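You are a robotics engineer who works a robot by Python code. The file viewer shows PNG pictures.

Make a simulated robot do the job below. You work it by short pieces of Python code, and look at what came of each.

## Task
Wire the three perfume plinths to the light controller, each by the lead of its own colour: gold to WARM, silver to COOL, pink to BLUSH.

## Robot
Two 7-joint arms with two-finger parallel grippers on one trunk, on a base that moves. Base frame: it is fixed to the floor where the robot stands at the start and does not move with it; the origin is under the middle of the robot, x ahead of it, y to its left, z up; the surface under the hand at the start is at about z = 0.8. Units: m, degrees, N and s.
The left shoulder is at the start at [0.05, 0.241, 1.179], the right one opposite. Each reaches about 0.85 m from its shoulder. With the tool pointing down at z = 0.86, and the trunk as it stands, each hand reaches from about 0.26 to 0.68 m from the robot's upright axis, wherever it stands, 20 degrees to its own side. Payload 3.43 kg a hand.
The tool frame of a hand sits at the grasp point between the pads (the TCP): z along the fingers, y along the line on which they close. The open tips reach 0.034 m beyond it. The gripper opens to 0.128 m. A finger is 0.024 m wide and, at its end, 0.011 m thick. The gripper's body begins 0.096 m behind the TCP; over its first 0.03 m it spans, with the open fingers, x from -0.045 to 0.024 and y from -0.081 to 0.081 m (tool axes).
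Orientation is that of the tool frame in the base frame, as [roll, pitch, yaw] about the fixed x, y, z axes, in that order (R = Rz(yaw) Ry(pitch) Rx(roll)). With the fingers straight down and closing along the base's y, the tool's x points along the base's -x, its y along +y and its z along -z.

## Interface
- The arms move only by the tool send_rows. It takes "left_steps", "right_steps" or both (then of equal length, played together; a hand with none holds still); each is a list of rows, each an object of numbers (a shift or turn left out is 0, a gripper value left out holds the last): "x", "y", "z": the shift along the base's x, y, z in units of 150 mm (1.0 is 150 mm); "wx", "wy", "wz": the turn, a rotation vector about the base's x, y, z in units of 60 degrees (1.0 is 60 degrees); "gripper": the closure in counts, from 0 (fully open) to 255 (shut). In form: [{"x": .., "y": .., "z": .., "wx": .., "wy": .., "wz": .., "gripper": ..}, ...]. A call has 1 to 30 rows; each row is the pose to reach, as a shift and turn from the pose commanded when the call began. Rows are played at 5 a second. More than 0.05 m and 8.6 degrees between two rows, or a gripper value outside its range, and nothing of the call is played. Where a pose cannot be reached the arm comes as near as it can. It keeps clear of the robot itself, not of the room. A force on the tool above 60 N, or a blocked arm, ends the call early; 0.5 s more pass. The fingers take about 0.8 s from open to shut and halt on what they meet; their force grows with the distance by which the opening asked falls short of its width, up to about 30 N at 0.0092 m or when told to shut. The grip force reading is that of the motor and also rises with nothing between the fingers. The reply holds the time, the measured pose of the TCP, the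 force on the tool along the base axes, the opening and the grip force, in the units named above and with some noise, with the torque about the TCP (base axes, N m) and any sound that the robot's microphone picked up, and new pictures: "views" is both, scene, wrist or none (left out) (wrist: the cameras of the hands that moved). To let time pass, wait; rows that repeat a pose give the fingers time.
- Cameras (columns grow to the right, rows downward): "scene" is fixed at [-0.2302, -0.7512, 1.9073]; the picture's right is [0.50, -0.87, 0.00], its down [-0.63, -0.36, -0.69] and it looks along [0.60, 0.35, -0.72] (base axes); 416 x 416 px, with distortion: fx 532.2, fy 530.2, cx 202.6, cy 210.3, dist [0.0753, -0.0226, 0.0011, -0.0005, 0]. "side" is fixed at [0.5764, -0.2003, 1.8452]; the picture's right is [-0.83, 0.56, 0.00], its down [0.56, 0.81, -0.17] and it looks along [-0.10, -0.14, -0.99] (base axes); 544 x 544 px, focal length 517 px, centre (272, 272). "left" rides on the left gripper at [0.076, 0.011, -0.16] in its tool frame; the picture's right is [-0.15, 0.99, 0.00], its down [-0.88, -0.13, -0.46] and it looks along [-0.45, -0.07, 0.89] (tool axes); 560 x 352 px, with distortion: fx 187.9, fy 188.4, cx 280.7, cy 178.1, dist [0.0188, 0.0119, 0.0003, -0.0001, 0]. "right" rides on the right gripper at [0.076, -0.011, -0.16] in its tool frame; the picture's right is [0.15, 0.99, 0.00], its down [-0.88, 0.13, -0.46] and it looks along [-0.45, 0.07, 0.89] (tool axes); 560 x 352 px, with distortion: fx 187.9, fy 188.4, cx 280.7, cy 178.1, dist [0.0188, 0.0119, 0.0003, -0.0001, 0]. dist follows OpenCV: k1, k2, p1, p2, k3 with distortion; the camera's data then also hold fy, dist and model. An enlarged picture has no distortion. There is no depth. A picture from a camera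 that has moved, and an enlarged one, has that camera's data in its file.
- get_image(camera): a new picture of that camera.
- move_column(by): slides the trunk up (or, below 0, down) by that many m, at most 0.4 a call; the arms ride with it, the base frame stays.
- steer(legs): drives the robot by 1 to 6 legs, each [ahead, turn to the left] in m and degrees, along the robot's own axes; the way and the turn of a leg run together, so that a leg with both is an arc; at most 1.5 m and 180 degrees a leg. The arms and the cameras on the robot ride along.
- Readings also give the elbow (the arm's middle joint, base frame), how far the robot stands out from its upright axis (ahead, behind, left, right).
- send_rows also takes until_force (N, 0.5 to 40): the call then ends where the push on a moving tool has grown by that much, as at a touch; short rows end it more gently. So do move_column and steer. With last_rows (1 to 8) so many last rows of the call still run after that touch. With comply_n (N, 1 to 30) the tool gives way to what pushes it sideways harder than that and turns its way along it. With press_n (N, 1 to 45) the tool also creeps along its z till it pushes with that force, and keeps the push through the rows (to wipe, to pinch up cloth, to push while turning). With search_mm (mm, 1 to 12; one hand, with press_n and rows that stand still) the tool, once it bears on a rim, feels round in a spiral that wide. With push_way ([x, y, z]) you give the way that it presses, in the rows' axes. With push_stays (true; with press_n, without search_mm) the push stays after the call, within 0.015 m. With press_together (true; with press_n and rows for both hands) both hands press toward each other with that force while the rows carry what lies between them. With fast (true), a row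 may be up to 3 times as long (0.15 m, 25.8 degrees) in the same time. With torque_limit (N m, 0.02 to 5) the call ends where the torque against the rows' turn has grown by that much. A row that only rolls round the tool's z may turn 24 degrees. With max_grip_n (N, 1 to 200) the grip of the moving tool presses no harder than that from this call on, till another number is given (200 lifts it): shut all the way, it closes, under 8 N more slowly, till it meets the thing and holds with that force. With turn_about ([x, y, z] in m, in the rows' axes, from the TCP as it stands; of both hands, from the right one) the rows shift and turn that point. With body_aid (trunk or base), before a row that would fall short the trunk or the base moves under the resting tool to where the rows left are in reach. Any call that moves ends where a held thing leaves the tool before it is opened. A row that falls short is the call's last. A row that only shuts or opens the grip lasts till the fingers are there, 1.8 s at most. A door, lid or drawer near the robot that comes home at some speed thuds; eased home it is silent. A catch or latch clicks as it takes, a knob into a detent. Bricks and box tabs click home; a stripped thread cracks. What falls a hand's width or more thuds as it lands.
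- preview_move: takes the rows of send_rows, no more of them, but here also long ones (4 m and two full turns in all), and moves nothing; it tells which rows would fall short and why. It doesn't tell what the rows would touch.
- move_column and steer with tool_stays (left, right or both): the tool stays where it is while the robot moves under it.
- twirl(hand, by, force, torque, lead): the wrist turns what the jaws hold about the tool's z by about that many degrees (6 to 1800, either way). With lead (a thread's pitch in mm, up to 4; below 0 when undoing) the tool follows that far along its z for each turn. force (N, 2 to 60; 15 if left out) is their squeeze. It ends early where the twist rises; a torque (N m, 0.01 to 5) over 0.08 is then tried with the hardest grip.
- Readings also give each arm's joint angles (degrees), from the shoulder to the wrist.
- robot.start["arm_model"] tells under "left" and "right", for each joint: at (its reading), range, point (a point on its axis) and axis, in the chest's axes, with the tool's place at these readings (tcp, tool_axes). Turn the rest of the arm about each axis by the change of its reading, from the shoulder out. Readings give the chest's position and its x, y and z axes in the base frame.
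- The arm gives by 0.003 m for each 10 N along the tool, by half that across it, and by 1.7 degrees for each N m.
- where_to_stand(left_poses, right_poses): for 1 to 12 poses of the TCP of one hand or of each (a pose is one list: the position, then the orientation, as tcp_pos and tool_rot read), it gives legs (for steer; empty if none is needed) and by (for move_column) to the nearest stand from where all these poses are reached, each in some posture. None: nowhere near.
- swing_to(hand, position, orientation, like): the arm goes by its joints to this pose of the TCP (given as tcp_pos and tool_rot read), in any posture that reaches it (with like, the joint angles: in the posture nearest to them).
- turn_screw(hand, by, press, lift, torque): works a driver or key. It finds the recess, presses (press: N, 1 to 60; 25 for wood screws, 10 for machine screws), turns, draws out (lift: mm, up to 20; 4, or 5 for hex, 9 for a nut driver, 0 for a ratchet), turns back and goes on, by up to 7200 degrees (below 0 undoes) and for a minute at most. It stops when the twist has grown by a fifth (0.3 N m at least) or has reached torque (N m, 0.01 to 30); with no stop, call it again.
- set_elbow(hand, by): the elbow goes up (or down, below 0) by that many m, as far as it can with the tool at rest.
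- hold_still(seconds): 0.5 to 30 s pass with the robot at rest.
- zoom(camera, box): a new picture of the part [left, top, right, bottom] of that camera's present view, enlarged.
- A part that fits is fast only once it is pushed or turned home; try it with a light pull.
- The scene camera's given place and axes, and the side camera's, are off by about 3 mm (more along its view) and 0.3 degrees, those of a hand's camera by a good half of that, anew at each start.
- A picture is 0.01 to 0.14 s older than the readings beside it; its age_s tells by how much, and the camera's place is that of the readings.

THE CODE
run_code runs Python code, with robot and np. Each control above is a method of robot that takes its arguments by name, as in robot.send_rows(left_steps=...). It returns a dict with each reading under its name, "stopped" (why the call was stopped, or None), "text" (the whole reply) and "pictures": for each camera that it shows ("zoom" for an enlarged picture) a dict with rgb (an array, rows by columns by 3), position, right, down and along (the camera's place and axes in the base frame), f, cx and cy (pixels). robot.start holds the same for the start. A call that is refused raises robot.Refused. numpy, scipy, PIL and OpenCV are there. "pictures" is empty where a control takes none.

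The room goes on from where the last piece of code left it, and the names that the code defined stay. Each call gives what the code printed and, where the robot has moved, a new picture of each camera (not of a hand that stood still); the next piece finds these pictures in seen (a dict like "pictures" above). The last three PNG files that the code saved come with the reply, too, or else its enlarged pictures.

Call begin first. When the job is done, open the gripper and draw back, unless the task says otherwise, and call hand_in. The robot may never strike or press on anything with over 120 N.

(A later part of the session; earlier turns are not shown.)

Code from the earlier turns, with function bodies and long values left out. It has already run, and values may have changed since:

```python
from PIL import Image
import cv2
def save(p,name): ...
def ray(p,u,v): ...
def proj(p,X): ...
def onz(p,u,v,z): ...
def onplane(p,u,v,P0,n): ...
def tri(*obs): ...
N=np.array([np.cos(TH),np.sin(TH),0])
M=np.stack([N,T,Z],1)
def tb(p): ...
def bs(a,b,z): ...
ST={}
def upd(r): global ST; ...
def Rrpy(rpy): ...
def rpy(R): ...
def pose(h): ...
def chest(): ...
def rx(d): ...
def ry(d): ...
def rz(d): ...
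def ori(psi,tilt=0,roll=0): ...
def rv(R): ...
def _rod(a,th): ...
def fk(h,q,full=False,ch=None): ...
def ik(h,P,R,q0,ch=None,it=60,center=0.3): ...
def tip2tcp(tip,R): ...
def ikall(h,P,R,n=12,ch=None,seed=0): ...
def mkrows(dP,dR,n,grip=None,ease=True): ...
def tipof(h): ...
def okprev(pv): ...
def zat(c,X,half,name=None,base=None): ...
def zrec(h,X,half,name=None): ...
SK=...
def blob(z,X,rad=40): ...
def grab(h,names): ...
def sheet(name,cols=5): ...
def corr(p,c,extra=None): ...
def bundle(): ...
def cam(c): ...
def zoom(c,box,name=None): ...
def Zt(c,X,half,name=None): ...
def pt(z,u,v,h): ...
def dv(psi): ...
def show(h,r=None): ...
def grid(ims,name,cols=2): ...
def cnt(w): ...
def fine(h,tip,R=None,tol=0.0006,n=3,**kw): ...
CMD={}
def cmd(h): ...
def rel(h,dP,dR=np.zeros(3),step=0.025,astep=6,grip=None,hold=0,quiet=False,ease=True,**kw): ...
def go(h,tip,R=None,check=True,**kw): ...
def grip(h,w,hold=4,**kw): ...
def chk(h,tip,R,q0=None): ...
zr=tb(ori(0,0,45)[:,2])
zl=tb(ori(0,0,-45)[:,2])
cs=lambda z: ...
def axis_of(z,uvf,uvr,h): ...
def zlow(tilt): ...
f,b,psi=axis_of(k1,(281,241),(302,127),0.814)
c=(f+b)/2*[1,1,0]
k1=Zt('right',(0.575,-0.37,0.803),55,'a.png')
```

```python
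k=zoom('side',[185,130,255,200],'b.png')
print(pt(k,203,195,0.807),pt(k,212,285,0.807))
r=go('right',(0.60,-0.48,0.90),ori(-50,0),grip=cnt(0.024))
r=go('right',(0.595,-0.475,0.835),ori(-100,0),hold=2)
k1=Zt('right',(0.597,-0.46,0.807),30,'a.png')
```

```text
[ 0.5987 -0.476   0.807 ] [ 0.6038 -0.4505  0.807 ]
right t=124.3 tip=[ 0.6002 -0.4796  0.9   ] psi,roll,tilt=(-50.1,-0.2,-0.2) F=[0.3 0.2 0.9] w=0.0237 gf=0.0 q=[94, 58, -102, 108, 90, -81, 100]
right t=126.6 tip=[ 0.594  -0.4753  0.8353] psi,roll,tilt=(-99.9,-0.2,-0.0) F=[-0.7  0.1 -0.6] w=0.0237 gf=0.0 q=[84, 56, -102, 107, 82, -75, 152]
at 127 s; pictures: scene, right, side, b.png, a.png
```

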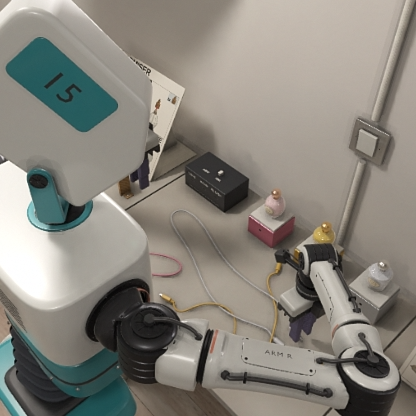

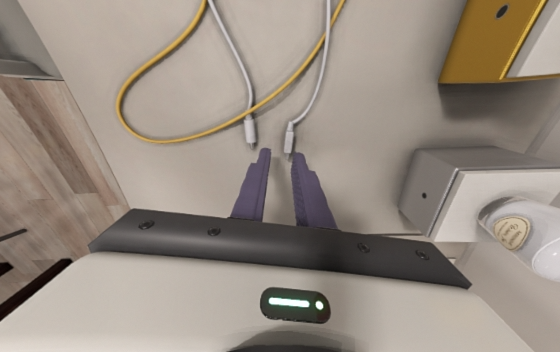

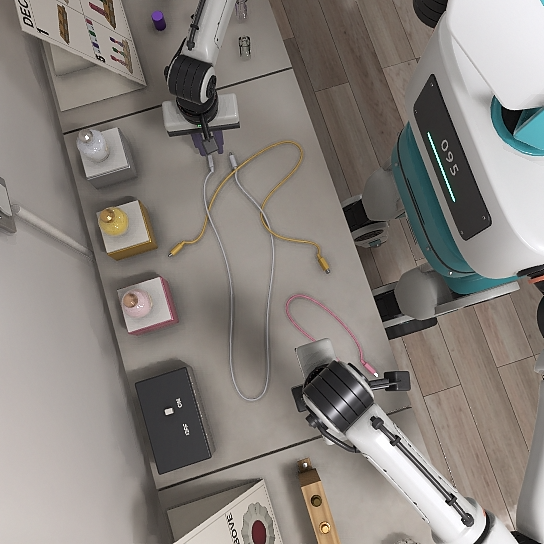

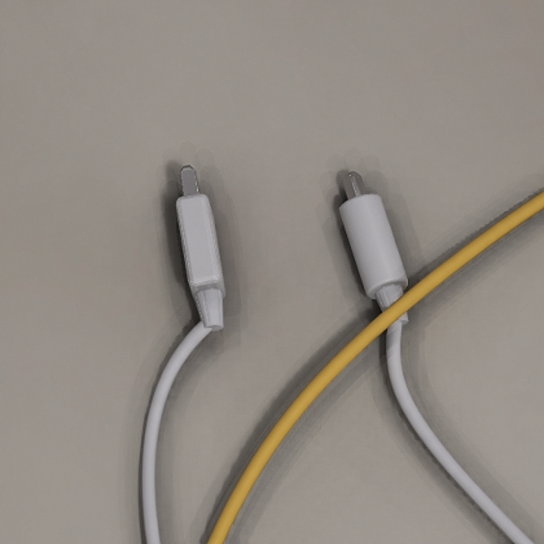

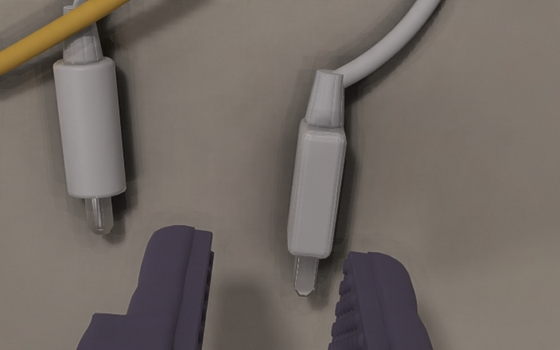

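```python
f,b,psi=axis_of(k1,(309,257),(324,131),0.814)
c=f*[1,1,0]+dv(psi)*0.003
r=go('right',c+[0,0,0.82],ori(psi,0),grip=cnt(0.02))
r=go('right',c+[0,0,0.802],step=0.004,until_force=4)
k2=Zt('right',c+[0,0,0.807],30)
r=grip('right',None)
k3=Zt('right',c+[0,0,0.807],30)
r=go('right',c+[0,0.02,0.90],step=0.015)
k4=Zt('right',tipof('right')+[0,0,0.005],30)
grid([k2['rgb'],k3['rgb'],k4['rgb']],'a.png')
```

```text
front [ 0.6025 -0.4756  0.814 ] rear [ 0.6057 -0.45    0.814 ] L 0.0258 psi -97.1
right t=127.4 tip=[ 0.6023 -0.4773  0.8199] psi,roll,tilt=(-97.4,-0.2,0.1) F=[-0.1 -0.6  0. ] w=0.0196 gf=0.0 q=[83, 55, -102, 104, 81, -74, 148]
right t=128.8 tip=[ 0.6033 -0.4787  0.8015] psi,roll,tilt=(-97.4,-0.2,0.1) F=[ 0.4  0.3 -0.6] w=0.0196 gf=0.1 q=[87, 54, -110, 103, 83, -69, 148]
right t=130.4 tip=[ 0.6033 -0.4785  0.8015] psi,roll,tilt=(-96.9,-0.3,-0.0) F=[ 0.6 -0.5 -0.6] w=0.008 gf=29.7 q=[87, 54, -110, 103, 83, -69, 148]
right t=132.3 tip=[ 0.6024 -0.4581  0.9003] psi,roll,tilt=(-96.9,-0.3,-0.0) F=[-0.   0.1  0.2] w=0.008 gf=30.4 q=[96, 54, -103, 108, 91, -81, 150]
at 132 s; pictures: scene, right, side, a.png
```

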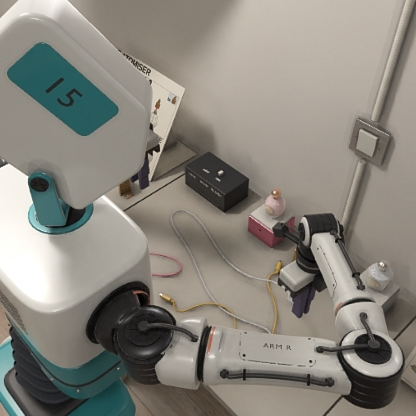

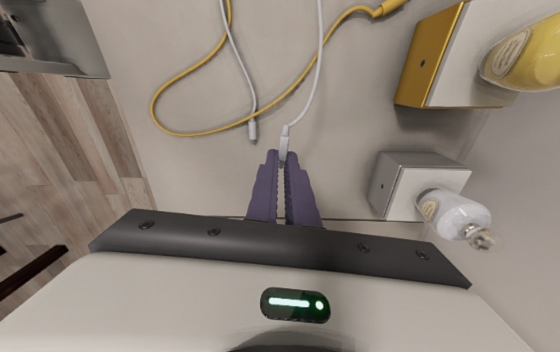

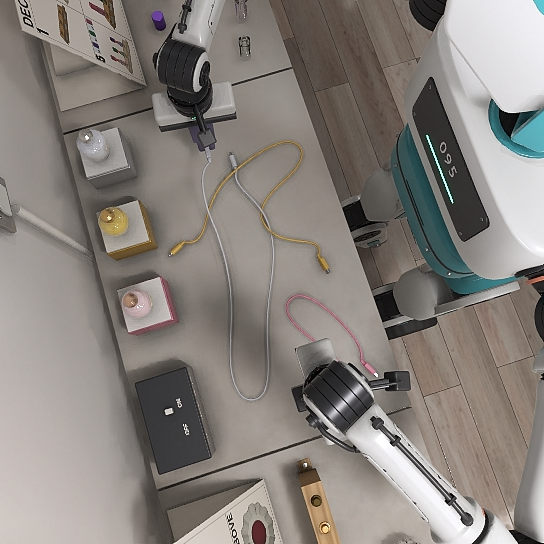

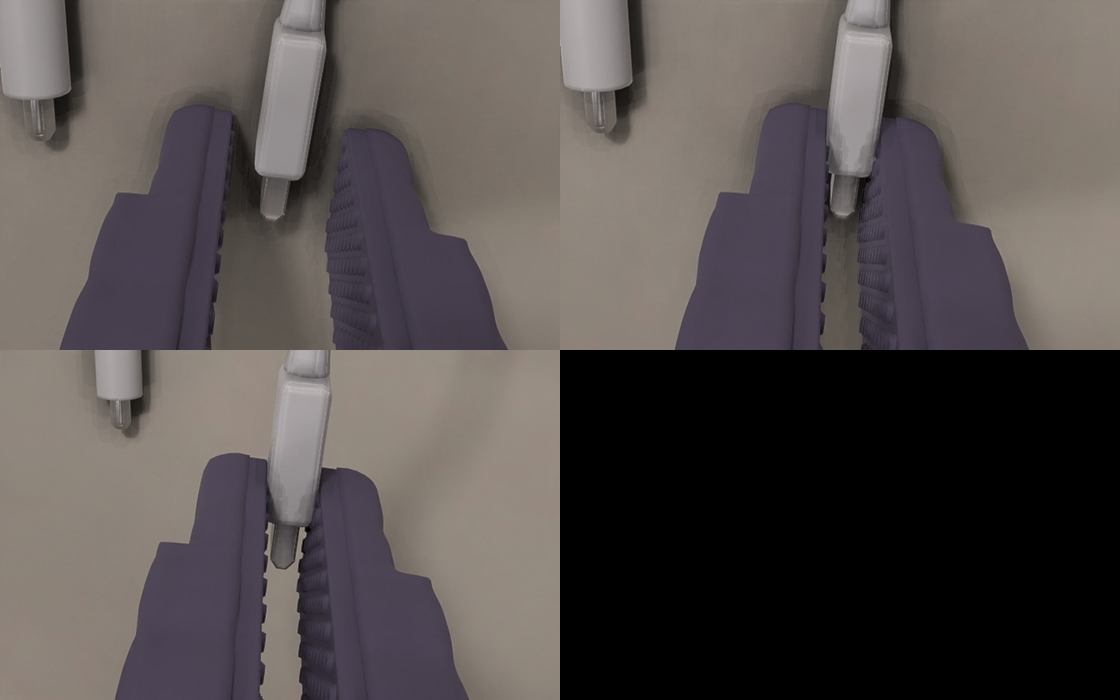

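```python
r=go('right',(0.60,-0.36,0.99),ori(-55,0),step=0.015)
r=go('right',(0.60,-0.25,0.98),ori(0,0,10),step=0.015)
H0=np.array([0.60,-0.20,0.93])
r=go('right',H0+zr*0.0055,ori(0,0,45),step=0.015)
r=go('left',H0+[-0.028,0,0]-zl*0.10,ori(0,0,-45),grip=cnt(0.03))
r=go('left',H0+[-0.028,0,0]-zl*0.03,ori(0,0,-45),hold=2)
kl=Zt('left',H0+[-0.015,0,0],30,'a.png'); kr=Zt('right',H0+[-0.015,0,0],30,'b.png'); ks=Zt('side',H0+[-0.015,0,0],35,'c.png')
```

```text
right t=134.5 tip=[ 0.6    -0.3612  0.9895] psi,roll,tilt=(-55.2,0.0,0.0) F=[ 0.2 -0.4  0.1] w=0.008 gf=29.6 q=[104, 40, -96, 106, 101, -90, 121]
right t=137.2 tip=[ 0.5985 -0.2489  0.9801] psi,roll,tilt=(0.0,10.3,0.2) F=[-0.2 -0.9 -0.6] w=0.008 gf=29.6 q=[97, 29, -90, 103, 99, -82, 73]
right t=138.7 tip=[ 0.6001 -0.1957  0.9264] psi,roll,tilt=(0.1,45.2,0.1) F=[0.  0.2 0.1] w=0.008 gf=30.1 q=[74, 44, -85, 106, 103, -49, 52]
left t=140.9 tip=[ 0.5717 -0.1284  1.0006] psi,roll,tilt=(0.0,-44.9,0.1) F=[-0.8  0.4  0.3] w=0.0301 gf=0.1 q=[76, 60, -75, 117, 112, -59, 49]
left t=141.9 tip=[ 0.5711 -0.1783  0.9514] psi,roll,tilt=(0.0,-44.9,0.0) F=[ 0.1 -0.2  0.1] w=0.0301 gf=0.0 q=[72, 52, -80, 116, 102, -52, 55]
at 142 s; pictures: scene, right, left, side, a.png, b.png, c.png
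```

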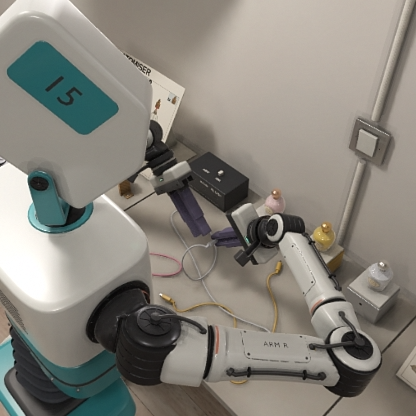

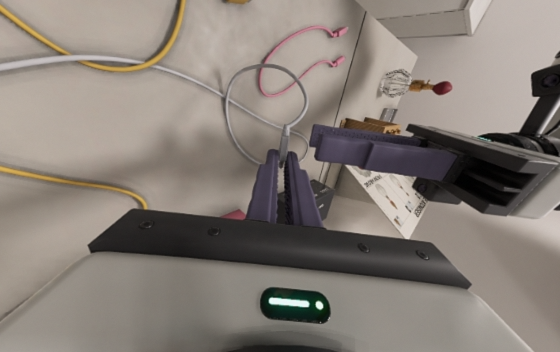

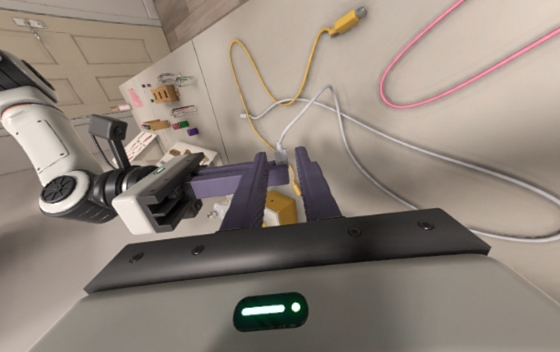

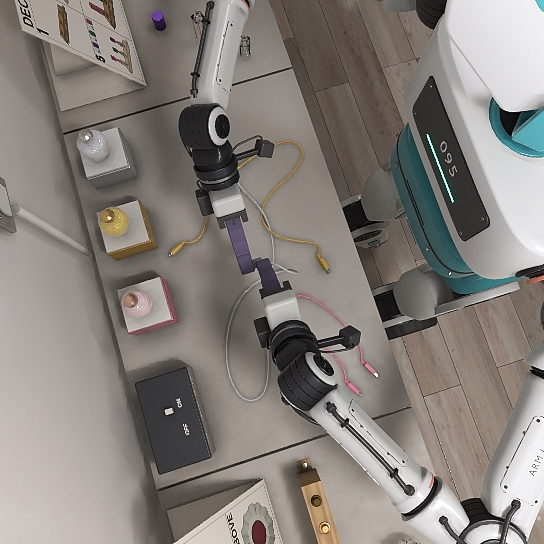

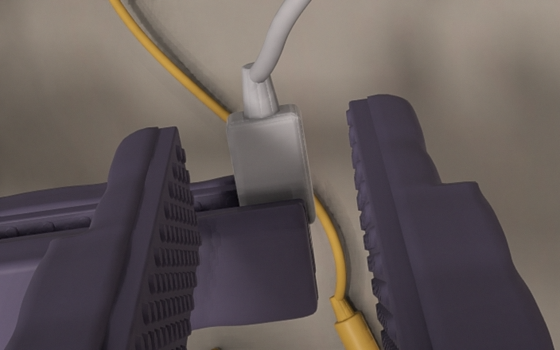

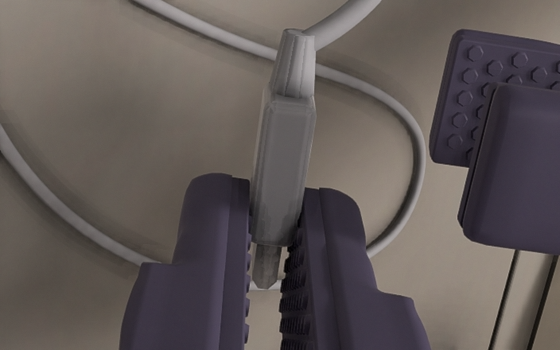

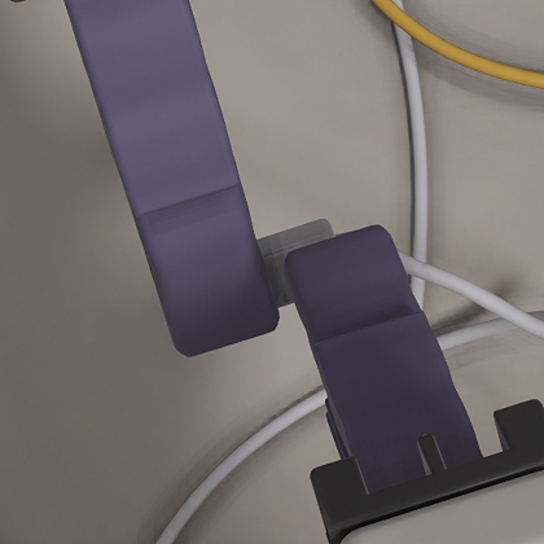

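```python
X,e=tri((kl,259,68),(kr,297,31)); X=tb(X); print('relief end',X,e, X-H0)
# body edges on the plane of its upper broad face, seen by the left camera
nrm=-zl
for uv in[(229,118),(301,111),(240,205),(313,200)]:
    p=tb(onplane(kl,*uv,bs(*(H0+nrm*0.003)),M@nrm))-H0; print(uv,'a %.4f w %.4f'%(p[0],p@zr))
```

```text
relief end [ 0.5602 -0.2011  0.9297] [0.0006 0.0006] [-0.0398 -0.0011 -0.0003]
(229, 118) a -0.0307 w -0.0083
(301, 111) a -0.0300 w 0.0067
(240, 205) a -0.0110 w -0.0091
(313, 200) a -0.0099 w 0.0067
at 142 s; pictures: none, as the robot has not moved
```

```python
tgt=H0+[-0.0275,0,0]-zr*0.001
r=go('left',tgt+zl*0.009,ori(0,0,-45),step=0.004,until_force=4)
k1=Zt('left',H0+[-0.015,0,0],30); k2=Zt('right',H0+[-0.015,0,0],30)
r=grip('left',None); show('right')
k3=Zt('left',H0+[-0.015,0,0],30); k4=Zt('right',H0+[-0.015,0,0],30)
grid([k['rgb'] for k in(k1,k2,k3,k4)],'a.png')
```

```text
left t=144.3 tip=[ 0.5723 -0.207   0.9244] psi,roll,tilt=(0.0,-44.9,0.1) F=[ 0.6 -0.3  0.6] w=0.0301 gf=0.1 q=[71, 47, -84, 114, 97, -48, 58]
left t=146.1 tip=[ 0.5721 -0.2073  0.9247] psi,roll,tilt=(0.3,-45.3,-0.3) F=[ 0.9 -0.6  0. ] w=0.0148 gf=30.3 q=[71, 47, -84, 113, 98, -48, 58]
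right t=146.1 tip=[ 0.5999 -0.1959  0.9263] psi,roll,tilt=(-0.2,45.0,0.0) F=[-0.8  0.5 -1. ] w=0.008 gf=29.9 q=[74, 44, -85, 107, 103, -49, 52]
at 146 s; pictures: scene, left, side, a.png
```

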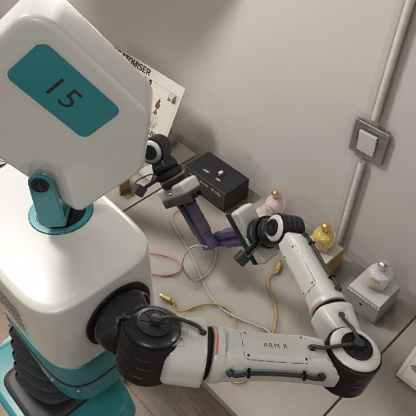

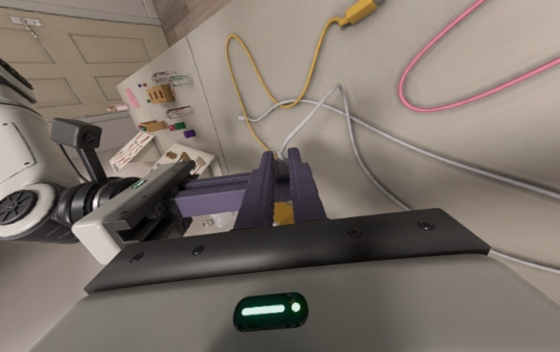

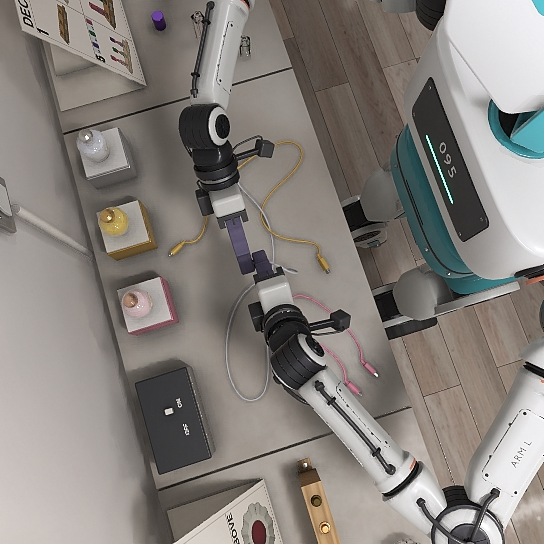

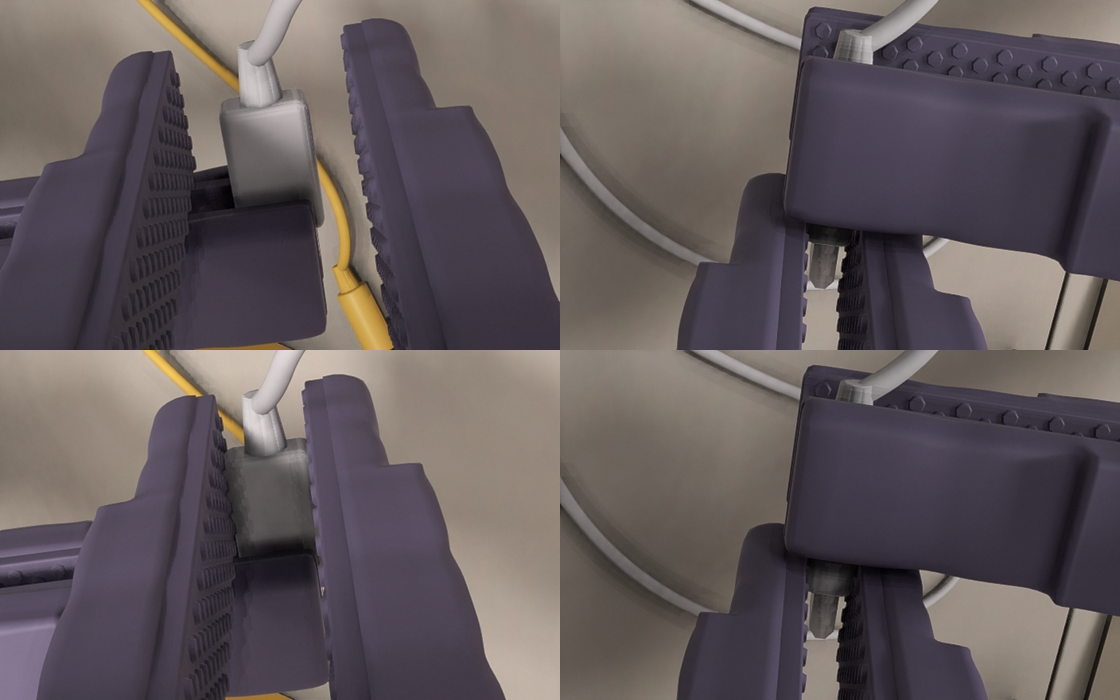

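```python
r=grip('right',0.04)
r=go('right',H0-zr*0.035+[0.005,0,0],ori(0,0,45),step=0.01,hold=2); show('left')
kl=Zt('left',H0+[-0.005,0,0],30,'a.png'); kr=Zt('right',H0+[-0.005,0,0],30,'b.png'); ks=Zt('side',H0+[-0.005,0,0],35,'c.png')
```

```text
right t=147.9 tip=[ 0.5999 -0.1959  0.9263] psi,roll,tilt=(-0.2,45.0,0.0) F=[ 0.3 -0.4  0.2] w=0.0397 gf=0.0 q=[74, 44, -85, 107, 103, -49, 52]
right t=149.4 tip=[ 0.6048 -0.2245  0.9551] psi,roll,tilt=(-0.1,45.0,0.1) F=[0.9 0.6 0.3] w=0.0397 gf=0.0 q=[76, 48, -82, 107, 108, -54, 49]
left t=149.4 tip=[ 0.572  -0.2072  0.9244] psi,roll,tilt=(0.2,-45.1,-0.3) F=[-0.4  0.6  0. ] w=0.0148 gf=30.1 q=[71, 47, -84, 113, 98, -48, 58]
at 149 s; pictures: scene, right, side, a.png, b.png, c.png
```

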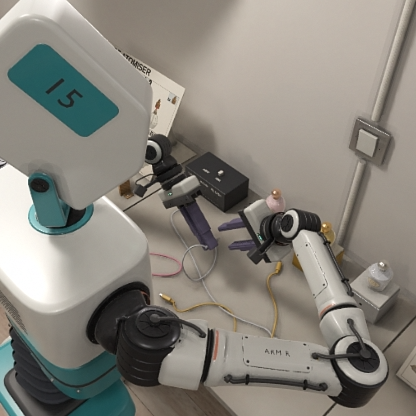

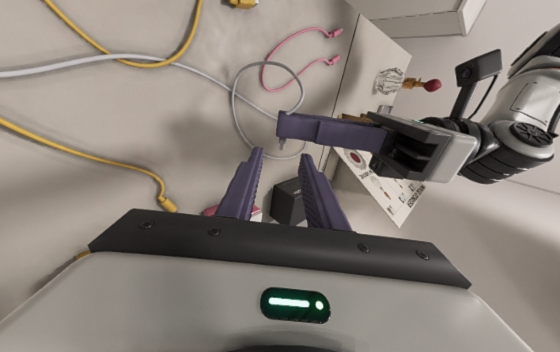

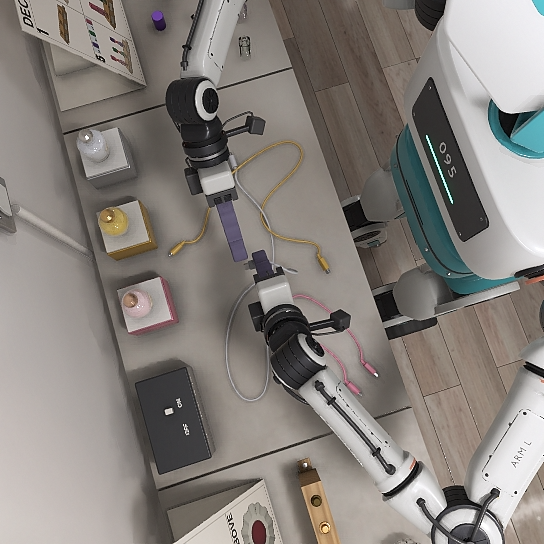

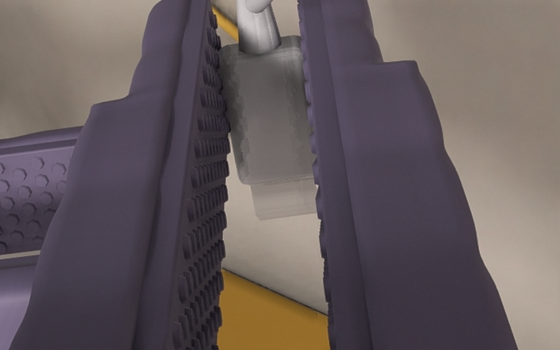

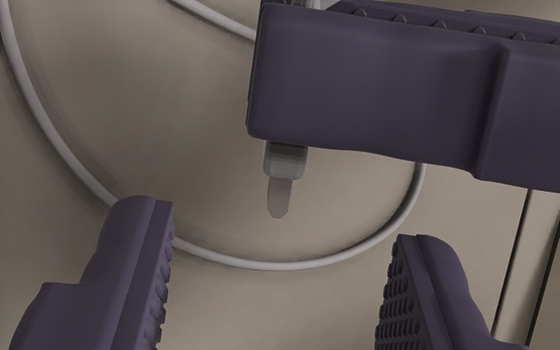

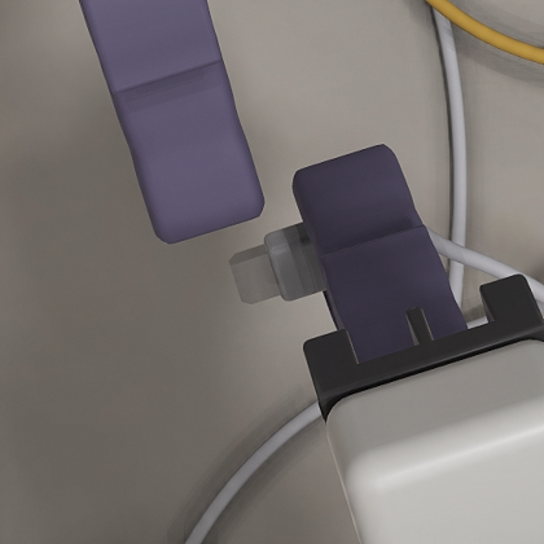

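```python
def intool(h,Xb):
    p,R=pose(h); return R.T@(np.array(Xb)-(p+0.034*R[:,2]))
X,e=tri((kl,287,217),(ks,238,280)); print(intool('left',X),e)
X,e=tri((kl,287,217),(kr,277,210)); print(intool('left',X),e)
X,e=tri((kl,287,217),(kr,277,210),(ks,238,280)); print(intool('left',X),e)
OFF=intool('left',X)
def tipfor(X,R,off): return np.array(X)-M.T@R@off
r=go('right',(0.58,-0.40,1.0),ori(0,0,10))
r=go('left',(0.58,-0.08,0.97),ori(0,0,-15),step=0.015)
r=go('left',(0.64,0.06,0.92),ori(0,0,0),step=0.015)
```

```text
[-0.0315  0.0006 -0.0097] [0.0007 0.0007]
[-0.0317  0.0011 -0.0103] [0.0002 0.0002]
[-0.0314  0.0005 -0.01  ] [0.0007 0.0001 0.0007]
right t=151.3 tip=[ 0.5795 -0.3994  1.    ] psi,roll,tilt=(-0.4,10.2,-0.3) F=[-0.4  1.2  0.2] w=0.0397 gf=0.1 q=[94, 55, -83, 113, 102, -90, 58]
left t=153.5 tip=[ 0.58   -0.0791  0.9695] psi,roll,tilt=(-0.1,-15.0,0.1) F=[ 0.3 -0.  -0.1] w=0.0148 gf=29.7 q=[91, 48, -85, 114, 99, -81, 66]
left t=156.3 tip=[0.6398 0.0596 0.9186] psi,roll,tilt=(-0.2,0.1,0.1) F=[ 0.2 -0.3 -0.2] w=0.0148 gf=30.0 q=[88, 52, -90, 100, 89, -89, 48]
at 156 s; pictures: scene, right, left, side
```

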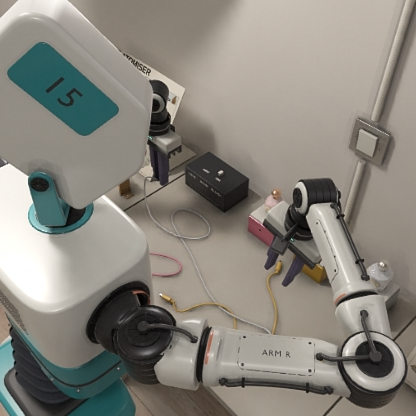

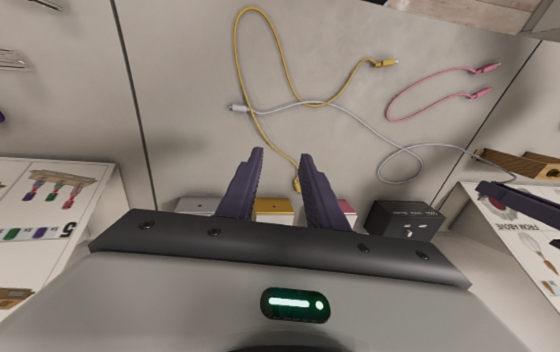

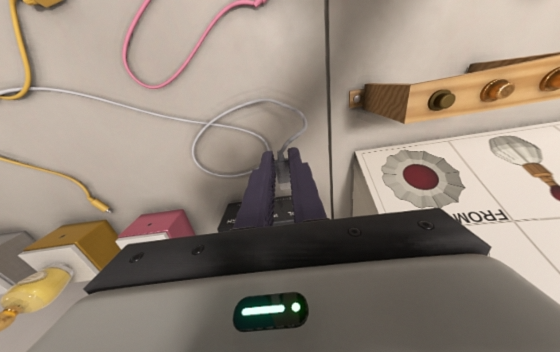

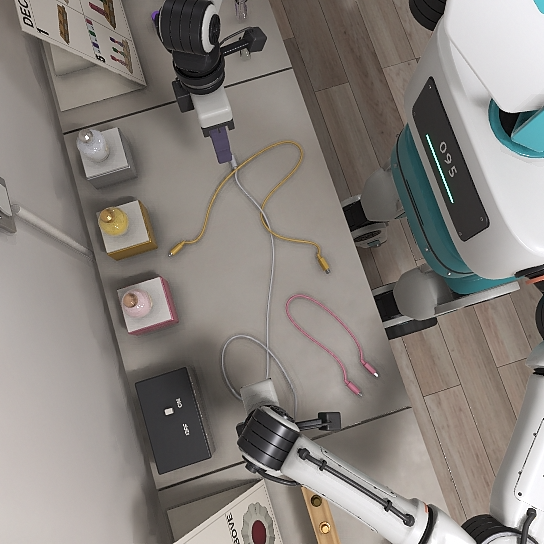

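```python
Rin=ori(0,0,0)
r=go('left',tipfor(SK['cool']+[-0.035,0,0.01],Rin,OFF),Rin,step=0.015)
r=go('left',tipfor(SK['cool']+[-0.008,0,0],Rin,OFF),Rin,step=0.006,hold=2)
def mark(z,Xs):
    im=z['rgb'].copy()
    for X,col in Xs:
        u,v=proj(z,bs(*X)); cv2.circle(im,(int(round(u)),int(round(v))),2,col,-1)
    return im
def plugtip(h,off):
    p,R=pose(h); return tb(p+0.034*R[:,2]+R@off)
def look(h,k,off):
    X=plugtip(h,off); print('plug tip - socket (mm)',(X-SK[k])*1000)
    a=Zt(h,SK[k]+[-0.01,0,0],30); b=Zt('scene',SK[k]+[-0.01,0,0],25)
    for z,n in((a,'a.png'),(b,'b.png')): Image.fromarray(mark(z,[(X,(255,0,0)),(SK[k],(0,255,0))])).save(n)
    return a,b
ka,kb=look('left','cool',OFF)
```

```text
left t=158.2 tip=[0.6942 0.0679 0.8402] psi,roll,tilt=(-0.2,0.1,0.1) F=[-0.2 -0.4  0.1] w=0.0148 gf=30.2 q=[83, 44, -96, 83, 86, -79, 40]
left t=159.7 tip=[0.7213 0.0674 0.8297] psi,roll,tilt=(-0.2,0.1,0.1) F=[-0.4 -0.2 -0.4] w=0.0148 gf=29.5 q=[82, 40, -95, 74, 87, -78, 35]
plug tip - socket (mm) [-7.21   -0.7127 -0.5593]
at 160 s; pictures: scene, left, side, a.png, b.png
```

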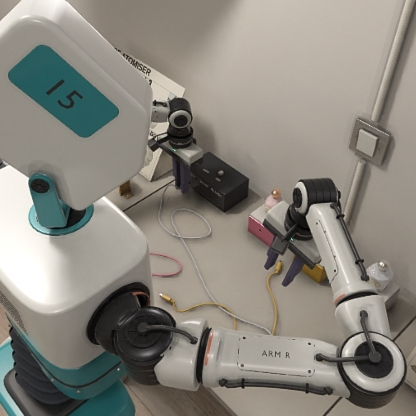

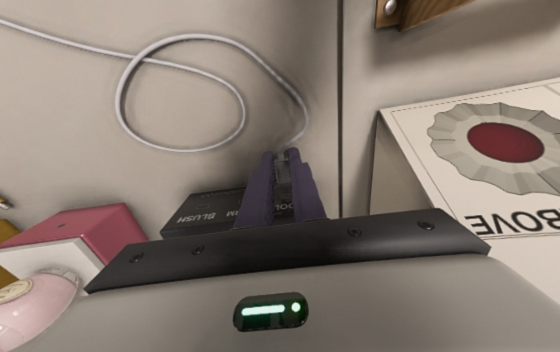

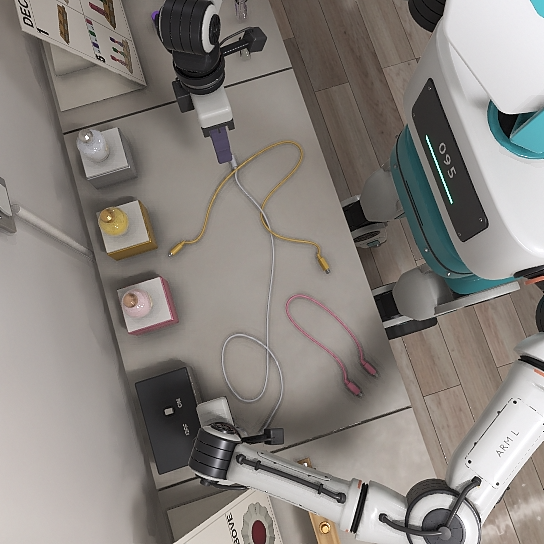

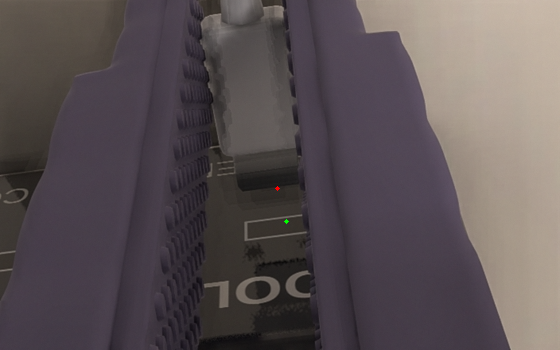

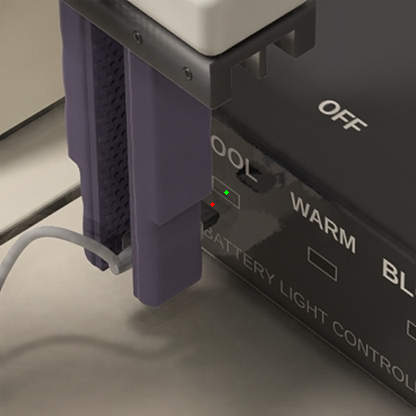

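```python
ref_ctrl=zoom('scene',[180,145,260,225])
r=rel('left',M@np.array([0.003,0.0007,0.0008]),step=0.002)
print((plugtip('left',OFF)-SK['cool'])*1000)
r=rel('left',N*0.012,step=0.0007,ease=False,until_force=4)
ka,kb=look('left','cool',OFF)
```

```text
left t=160.4 tip=[0.7228 0.069  0.8307] psi,roll,tilt=(-0.2,0.1,0.1) F=[-0.4  0.3 -0.7] w=0.0148 gf=30.3 q=[82, 39, -95, 73, 87, -78, 35]
[-5.7063  0.8869  0.4407]
left t=164.4 tip=[0.7334 0.0695 0.8312] psi,roll,tilt=(-0.2,0.1,0.1) F=[-1.1  0.1 -0.4] w=0.0148 gf=29.7 q=[82, 38, -95, 70, 87, -79, 33]
    ["stopped in row 18 (left hand): the force on the tool changed by as much as was asked; the commanded pose now lies on the row's line, as far along as the tool got"]
plug tip - socket (mm) [4.8777 1.4521 0.9407]
at 164 s; pictures: scene, left, side, a.png, b.png
```

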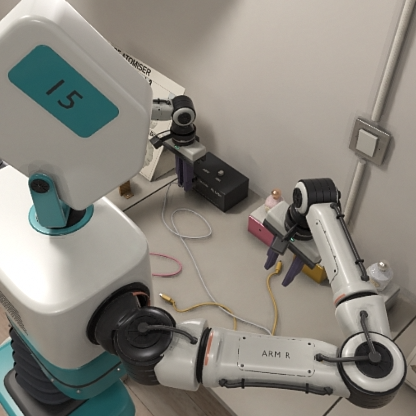

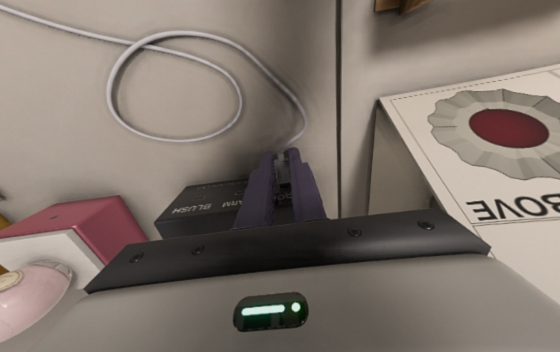

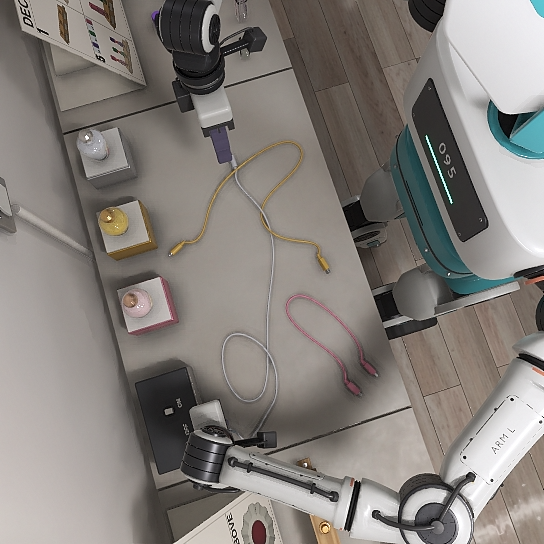

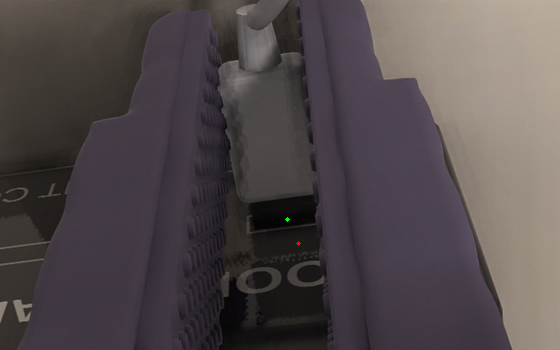

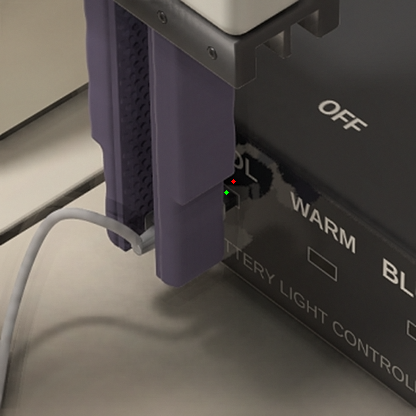

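```python
r=rel('left',N*0.008,step=0.0006,ease=False,until_force=12)
r=upd(robot.hold_still(seconds=0.6)); show('left',r)
ka,kb=look('left','cool',OFF)
```

```text
left t=167.6 tip=[0.7346 0.069  0.8314] psi,roll,tilt=(-0.2,-0.2,-0.9) F=[-11.4   0.3   1.2] w=0.0148 gf=30.0 q=[82, 36, -94, 67, 88, -80, 31]
left t=168.2 tip=[0.7346 0.069  0.8314] psi,roll,tilt=(-0.2,-0.2,-0.9) F=[-10.7  -0.2   1.8] w=0.0148 gf=29.9 q=[82, 36, -94, 67, 88, -80, 31]
plug tip - socket (mm) [6.2462 0.9258 0.5926]
at 168 s; pictures: scene, side, a.png, b.png
```

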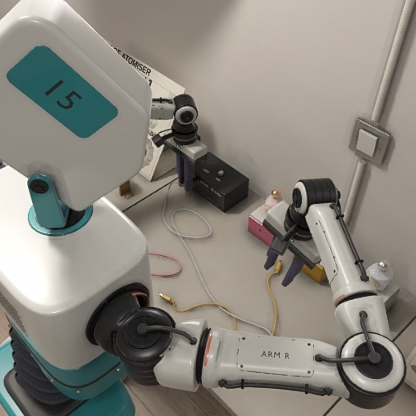

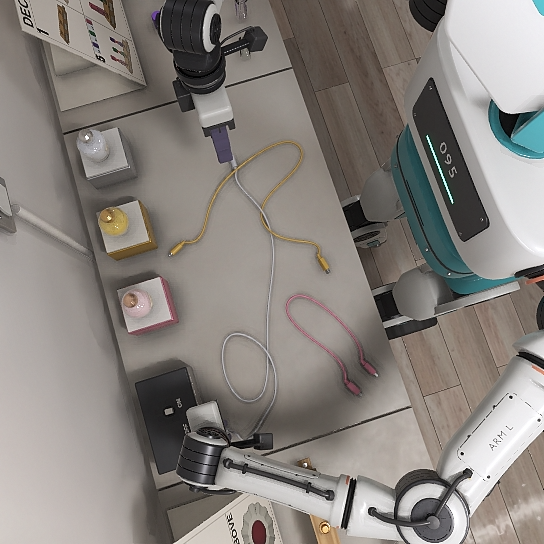

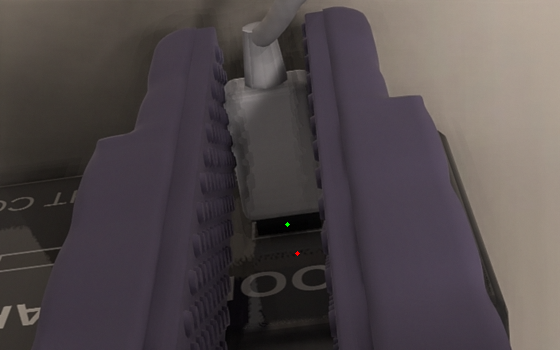

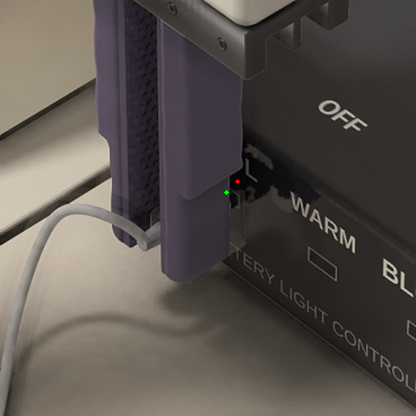

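```python
for i in range(3):
    r=rel('left',N*0.003,step=0.0008,ease=False,hold=2)
    X=(plugtip('left',OFF)-SK['cool'])*1000; print(X)
    if -tb(ST['left_wrist_force'])[0]>20: break
ka,kb=look('left','cool',OFF)
```

```text
left t=169.4 tip=[0.7382 0.0678 0.8308] psi,roll,tilt=(-0.3,-0.2,-0.7) F=[-9.3  1.2  2.7] w=0.0148 gf=29.6 q=[82, 36, -94, 66, 88, -80, 31]
    ['heard: snap']
[ 9.8089 -0.2781  0.1011]
left t=170.7 tip=[0.7382 0.0679 0.831 ] psi,roll,tilt=(-0.3,0.1,-1.3) F=[-17.5   1.3   3. ] w=0.0148 gf=30.5 q=[82, 35, -94, 65, 88, -80, 30]
[ 9.8977 -0.2566 -0.0207]
left t=172.0 tip=[0.7382 0.0678 0.8311] psi,roll,tilt=(-0.2,0.0,-1.7) F=[-23.2   1.5   6.3] w=0.0148 gf=30.1 q=[82, 35, -94, 64, 88, -80, 30]
[ 9.944  -0.2823 -0.1366]
plug tip - socket (mm) [ 9.944  -0.2823 -0.1366]
at 172 s; pictures: scene, left, side, a.png, b.png
```

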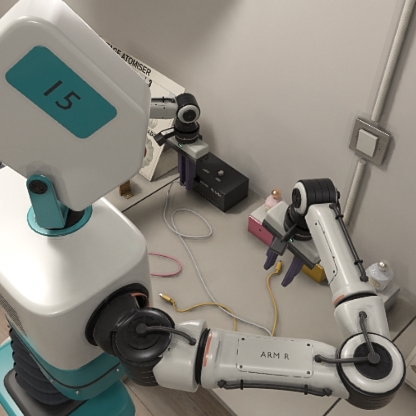

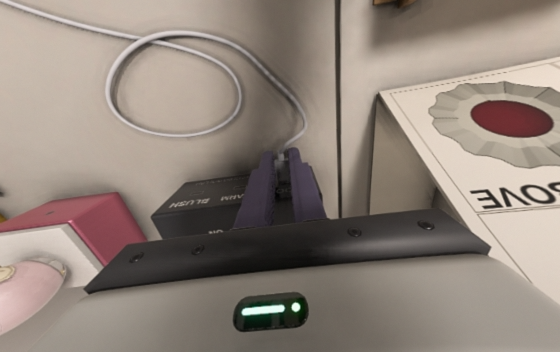

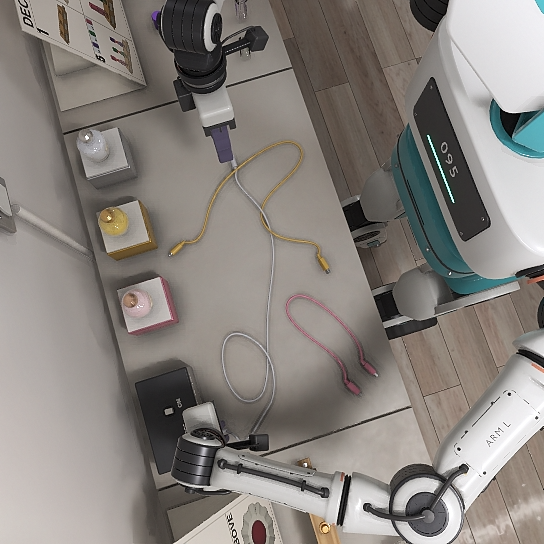

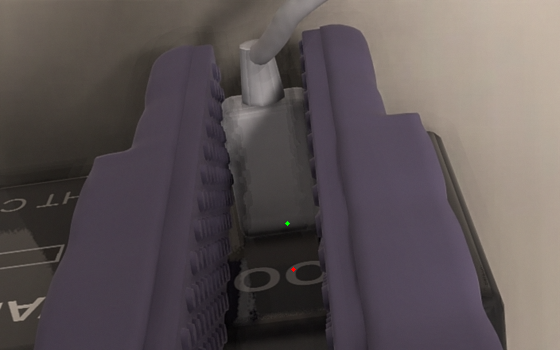

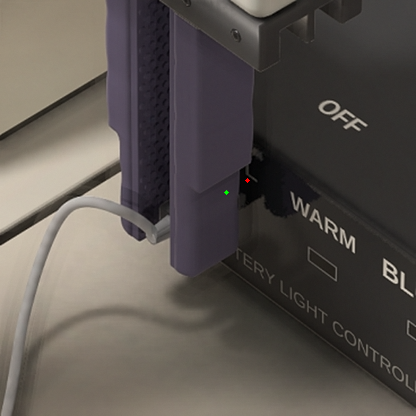

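```python
def fa(h):
    r=upd(robot.hold_still(seconds=0.6)); return tb(ST[h+'_wrist_force'])
def unload(h,target=0.0,tol=0.8):
    for i in range(5):
        F=fa(h)
        e=F-np.array([target,0,0])
        print('  F',np.round(F,1),'tip',tipof(h))
        if abs(e[0])<tol and np.abs(e[1:]).max()<2.5: break
        d=np.array([e[0]/3.0,e[1]/6.0,e[2]/8.0])*0.001
        rel(h,M@d,step=0.002,quiet=True)
    CMD.pop(h,None)
unload('left',0)
unload('left',2.0)
unload('left',0,1.2)
r=grip('left',0.03)
r=rel('left',[0,0,0.05]+N*0.0,step=0.008)
r=go('left',(0.66,0.05,0.93),ori(0,10))
Zt('left',SK['cool']+[-0.015,0,0],30,'a.png'); Zt('scene',SK['cool']+[-0.015,0,0],30,'b.png'); Zt('side',SK['cool']+[-0.015,0,0],40,'c.png')
```

```text
F [-22.3   1.1   5.2] tip [0.7383 0.0678 0.8311]
  F [-6.5  0.5 -0.4] tip [0.7384 0.0678 0.8307]
  F [-1.3 -1.2 -3.1] tip [0.7384 0.0678 0.8306]
  F [-3.7  0.4 -0.4] tip [0.7384 0.0678 0.8306]
  F [ 2.5  2.1 -0.3] tip [0.7385 0.0677 0.8304]
  F [-0.1  0.8  0.3] tip [0.7385 0.0677 0.8304]
  F [0.2 0.9 0.3] tip [0.7385 0.0677 0.8304]
  F [ 3.5 -0.3 -1.7] tip [0.7384 0.0679 0.8303]
  F [ 2.3 -0.8 -0.2] tip [0.7384 0.0678 0.8304]
  F [ 2.  -1.5 -1.1] tip [0.7384 0.0678 0.8304]
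  F [-0.  -0.3  0.6] tip [0.7384 0.0678 0.8304]
left t=184.4 tip=[0.7384 0.0678 0.8305] psi,roll,tilt=(-0.2,-0.3,-0.1) F=[0.5 0.1 0.1] w=0.03 gf=0.1 q=[81, 37, -94, 67, 87, -79, 32]
left t=186.1 tip=[0.7384 0.069  0.8807] psi,roll,tilt=(-0.2,-0.2,-0.1) F=[ 1.1 -0.1 -0.3] w=0.03 gf=0.1 q=[86, 38, -92, 70, 88, -85, 32]
left t=187.4 tip=[0.661  0.0503 0.9303] psi,roll,tilt=(0.2,0.2,10.2) F=[ 0.6  0.1 -0.4] w=0.03 gf=0.1 q=[89, 54, -89, 107, 81, -84, 54]
at 187 s; pictures: scene, left, side, a.png, b.png, c.png
```

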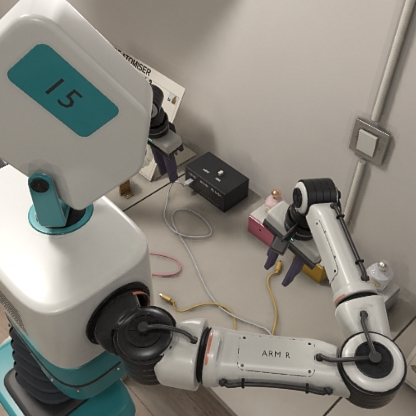

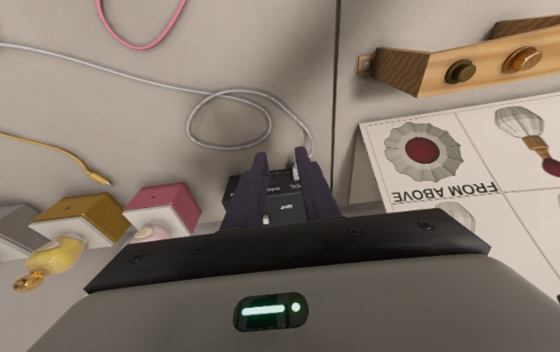

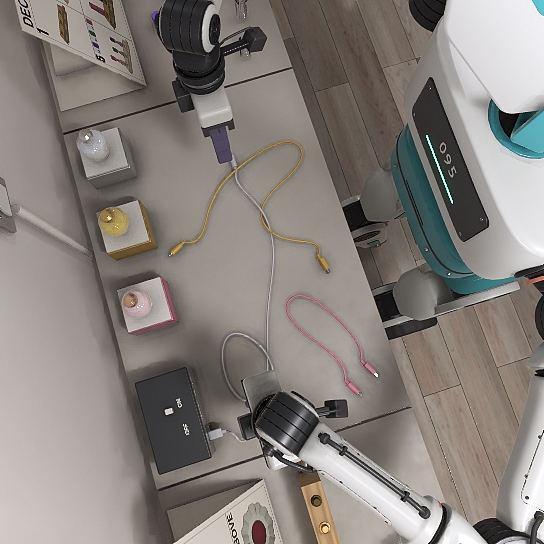

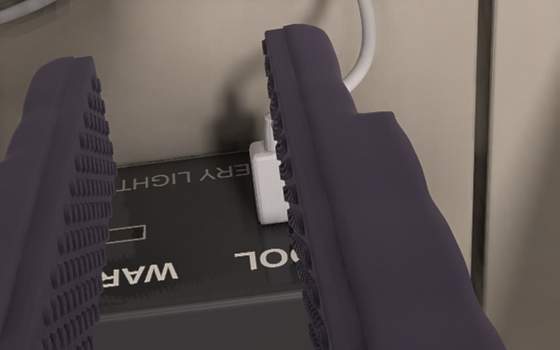

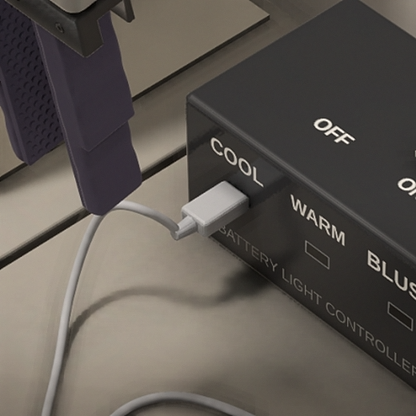

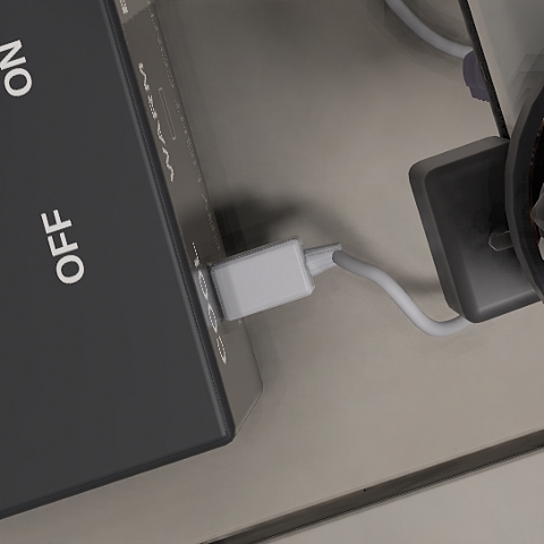

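```python
r=go('left',(0.55,0.06,1.0),ori(0,0))
r=go('right',(0.55,-0.56,1.0),ori(10,0))
k=zoom('side',[160,120,340,300])
def overlay(z,name,zz=0.802,step=0.05):
    im=z['rgb'].copy(); H,W=im.shape[:2]
    for a in np.arange(0.35,0.86,step):
        for b in np.arange(-0.65,0.2,step):
            u,v=proj(z,bs(a,b,zz))
            if 0<=u<W and 0<=v<H:
                cv2.drawMarker(im,(int(round(u)),int(round(v))),(0,0,255),cv2.MARKER_CROSS,5,1)
                if round(a/step)%2==0 and round(b/step)%2==0: cv2.putText(im,f'{a:.1f},{b:.1f}',(int(u)+3,int(v)-3),0,0.35,(0,0,160),1)
    Image.fromarray(im).save(name)
overlay(k,'a.png')
Zt('side',(0.45,-0.19,0.805),30,'b.png')
```

```text
left t=189.0 tip=[0.5497 0.0591 0.9997] psi,roll,tilt=(0.3,0.4,0.2) F=[ 0.2 -0.7 -0.4] w=0.03 gf=0.1 q=[99, 62, -86, 120, 99, -98, 60]
right t=190.8 tip=[ 0.5514 -0.5609  1.0004] psi,roll,tilt=(9.7,0.2,-0.2) F=[-0.8 -0.9 -0.2] w=0.0397 gf=0.0 q=[96, 74, -83, 114, 97, -101, 30]
at 191 s; pictures: scene, right, left, side, a.png, b.png
```

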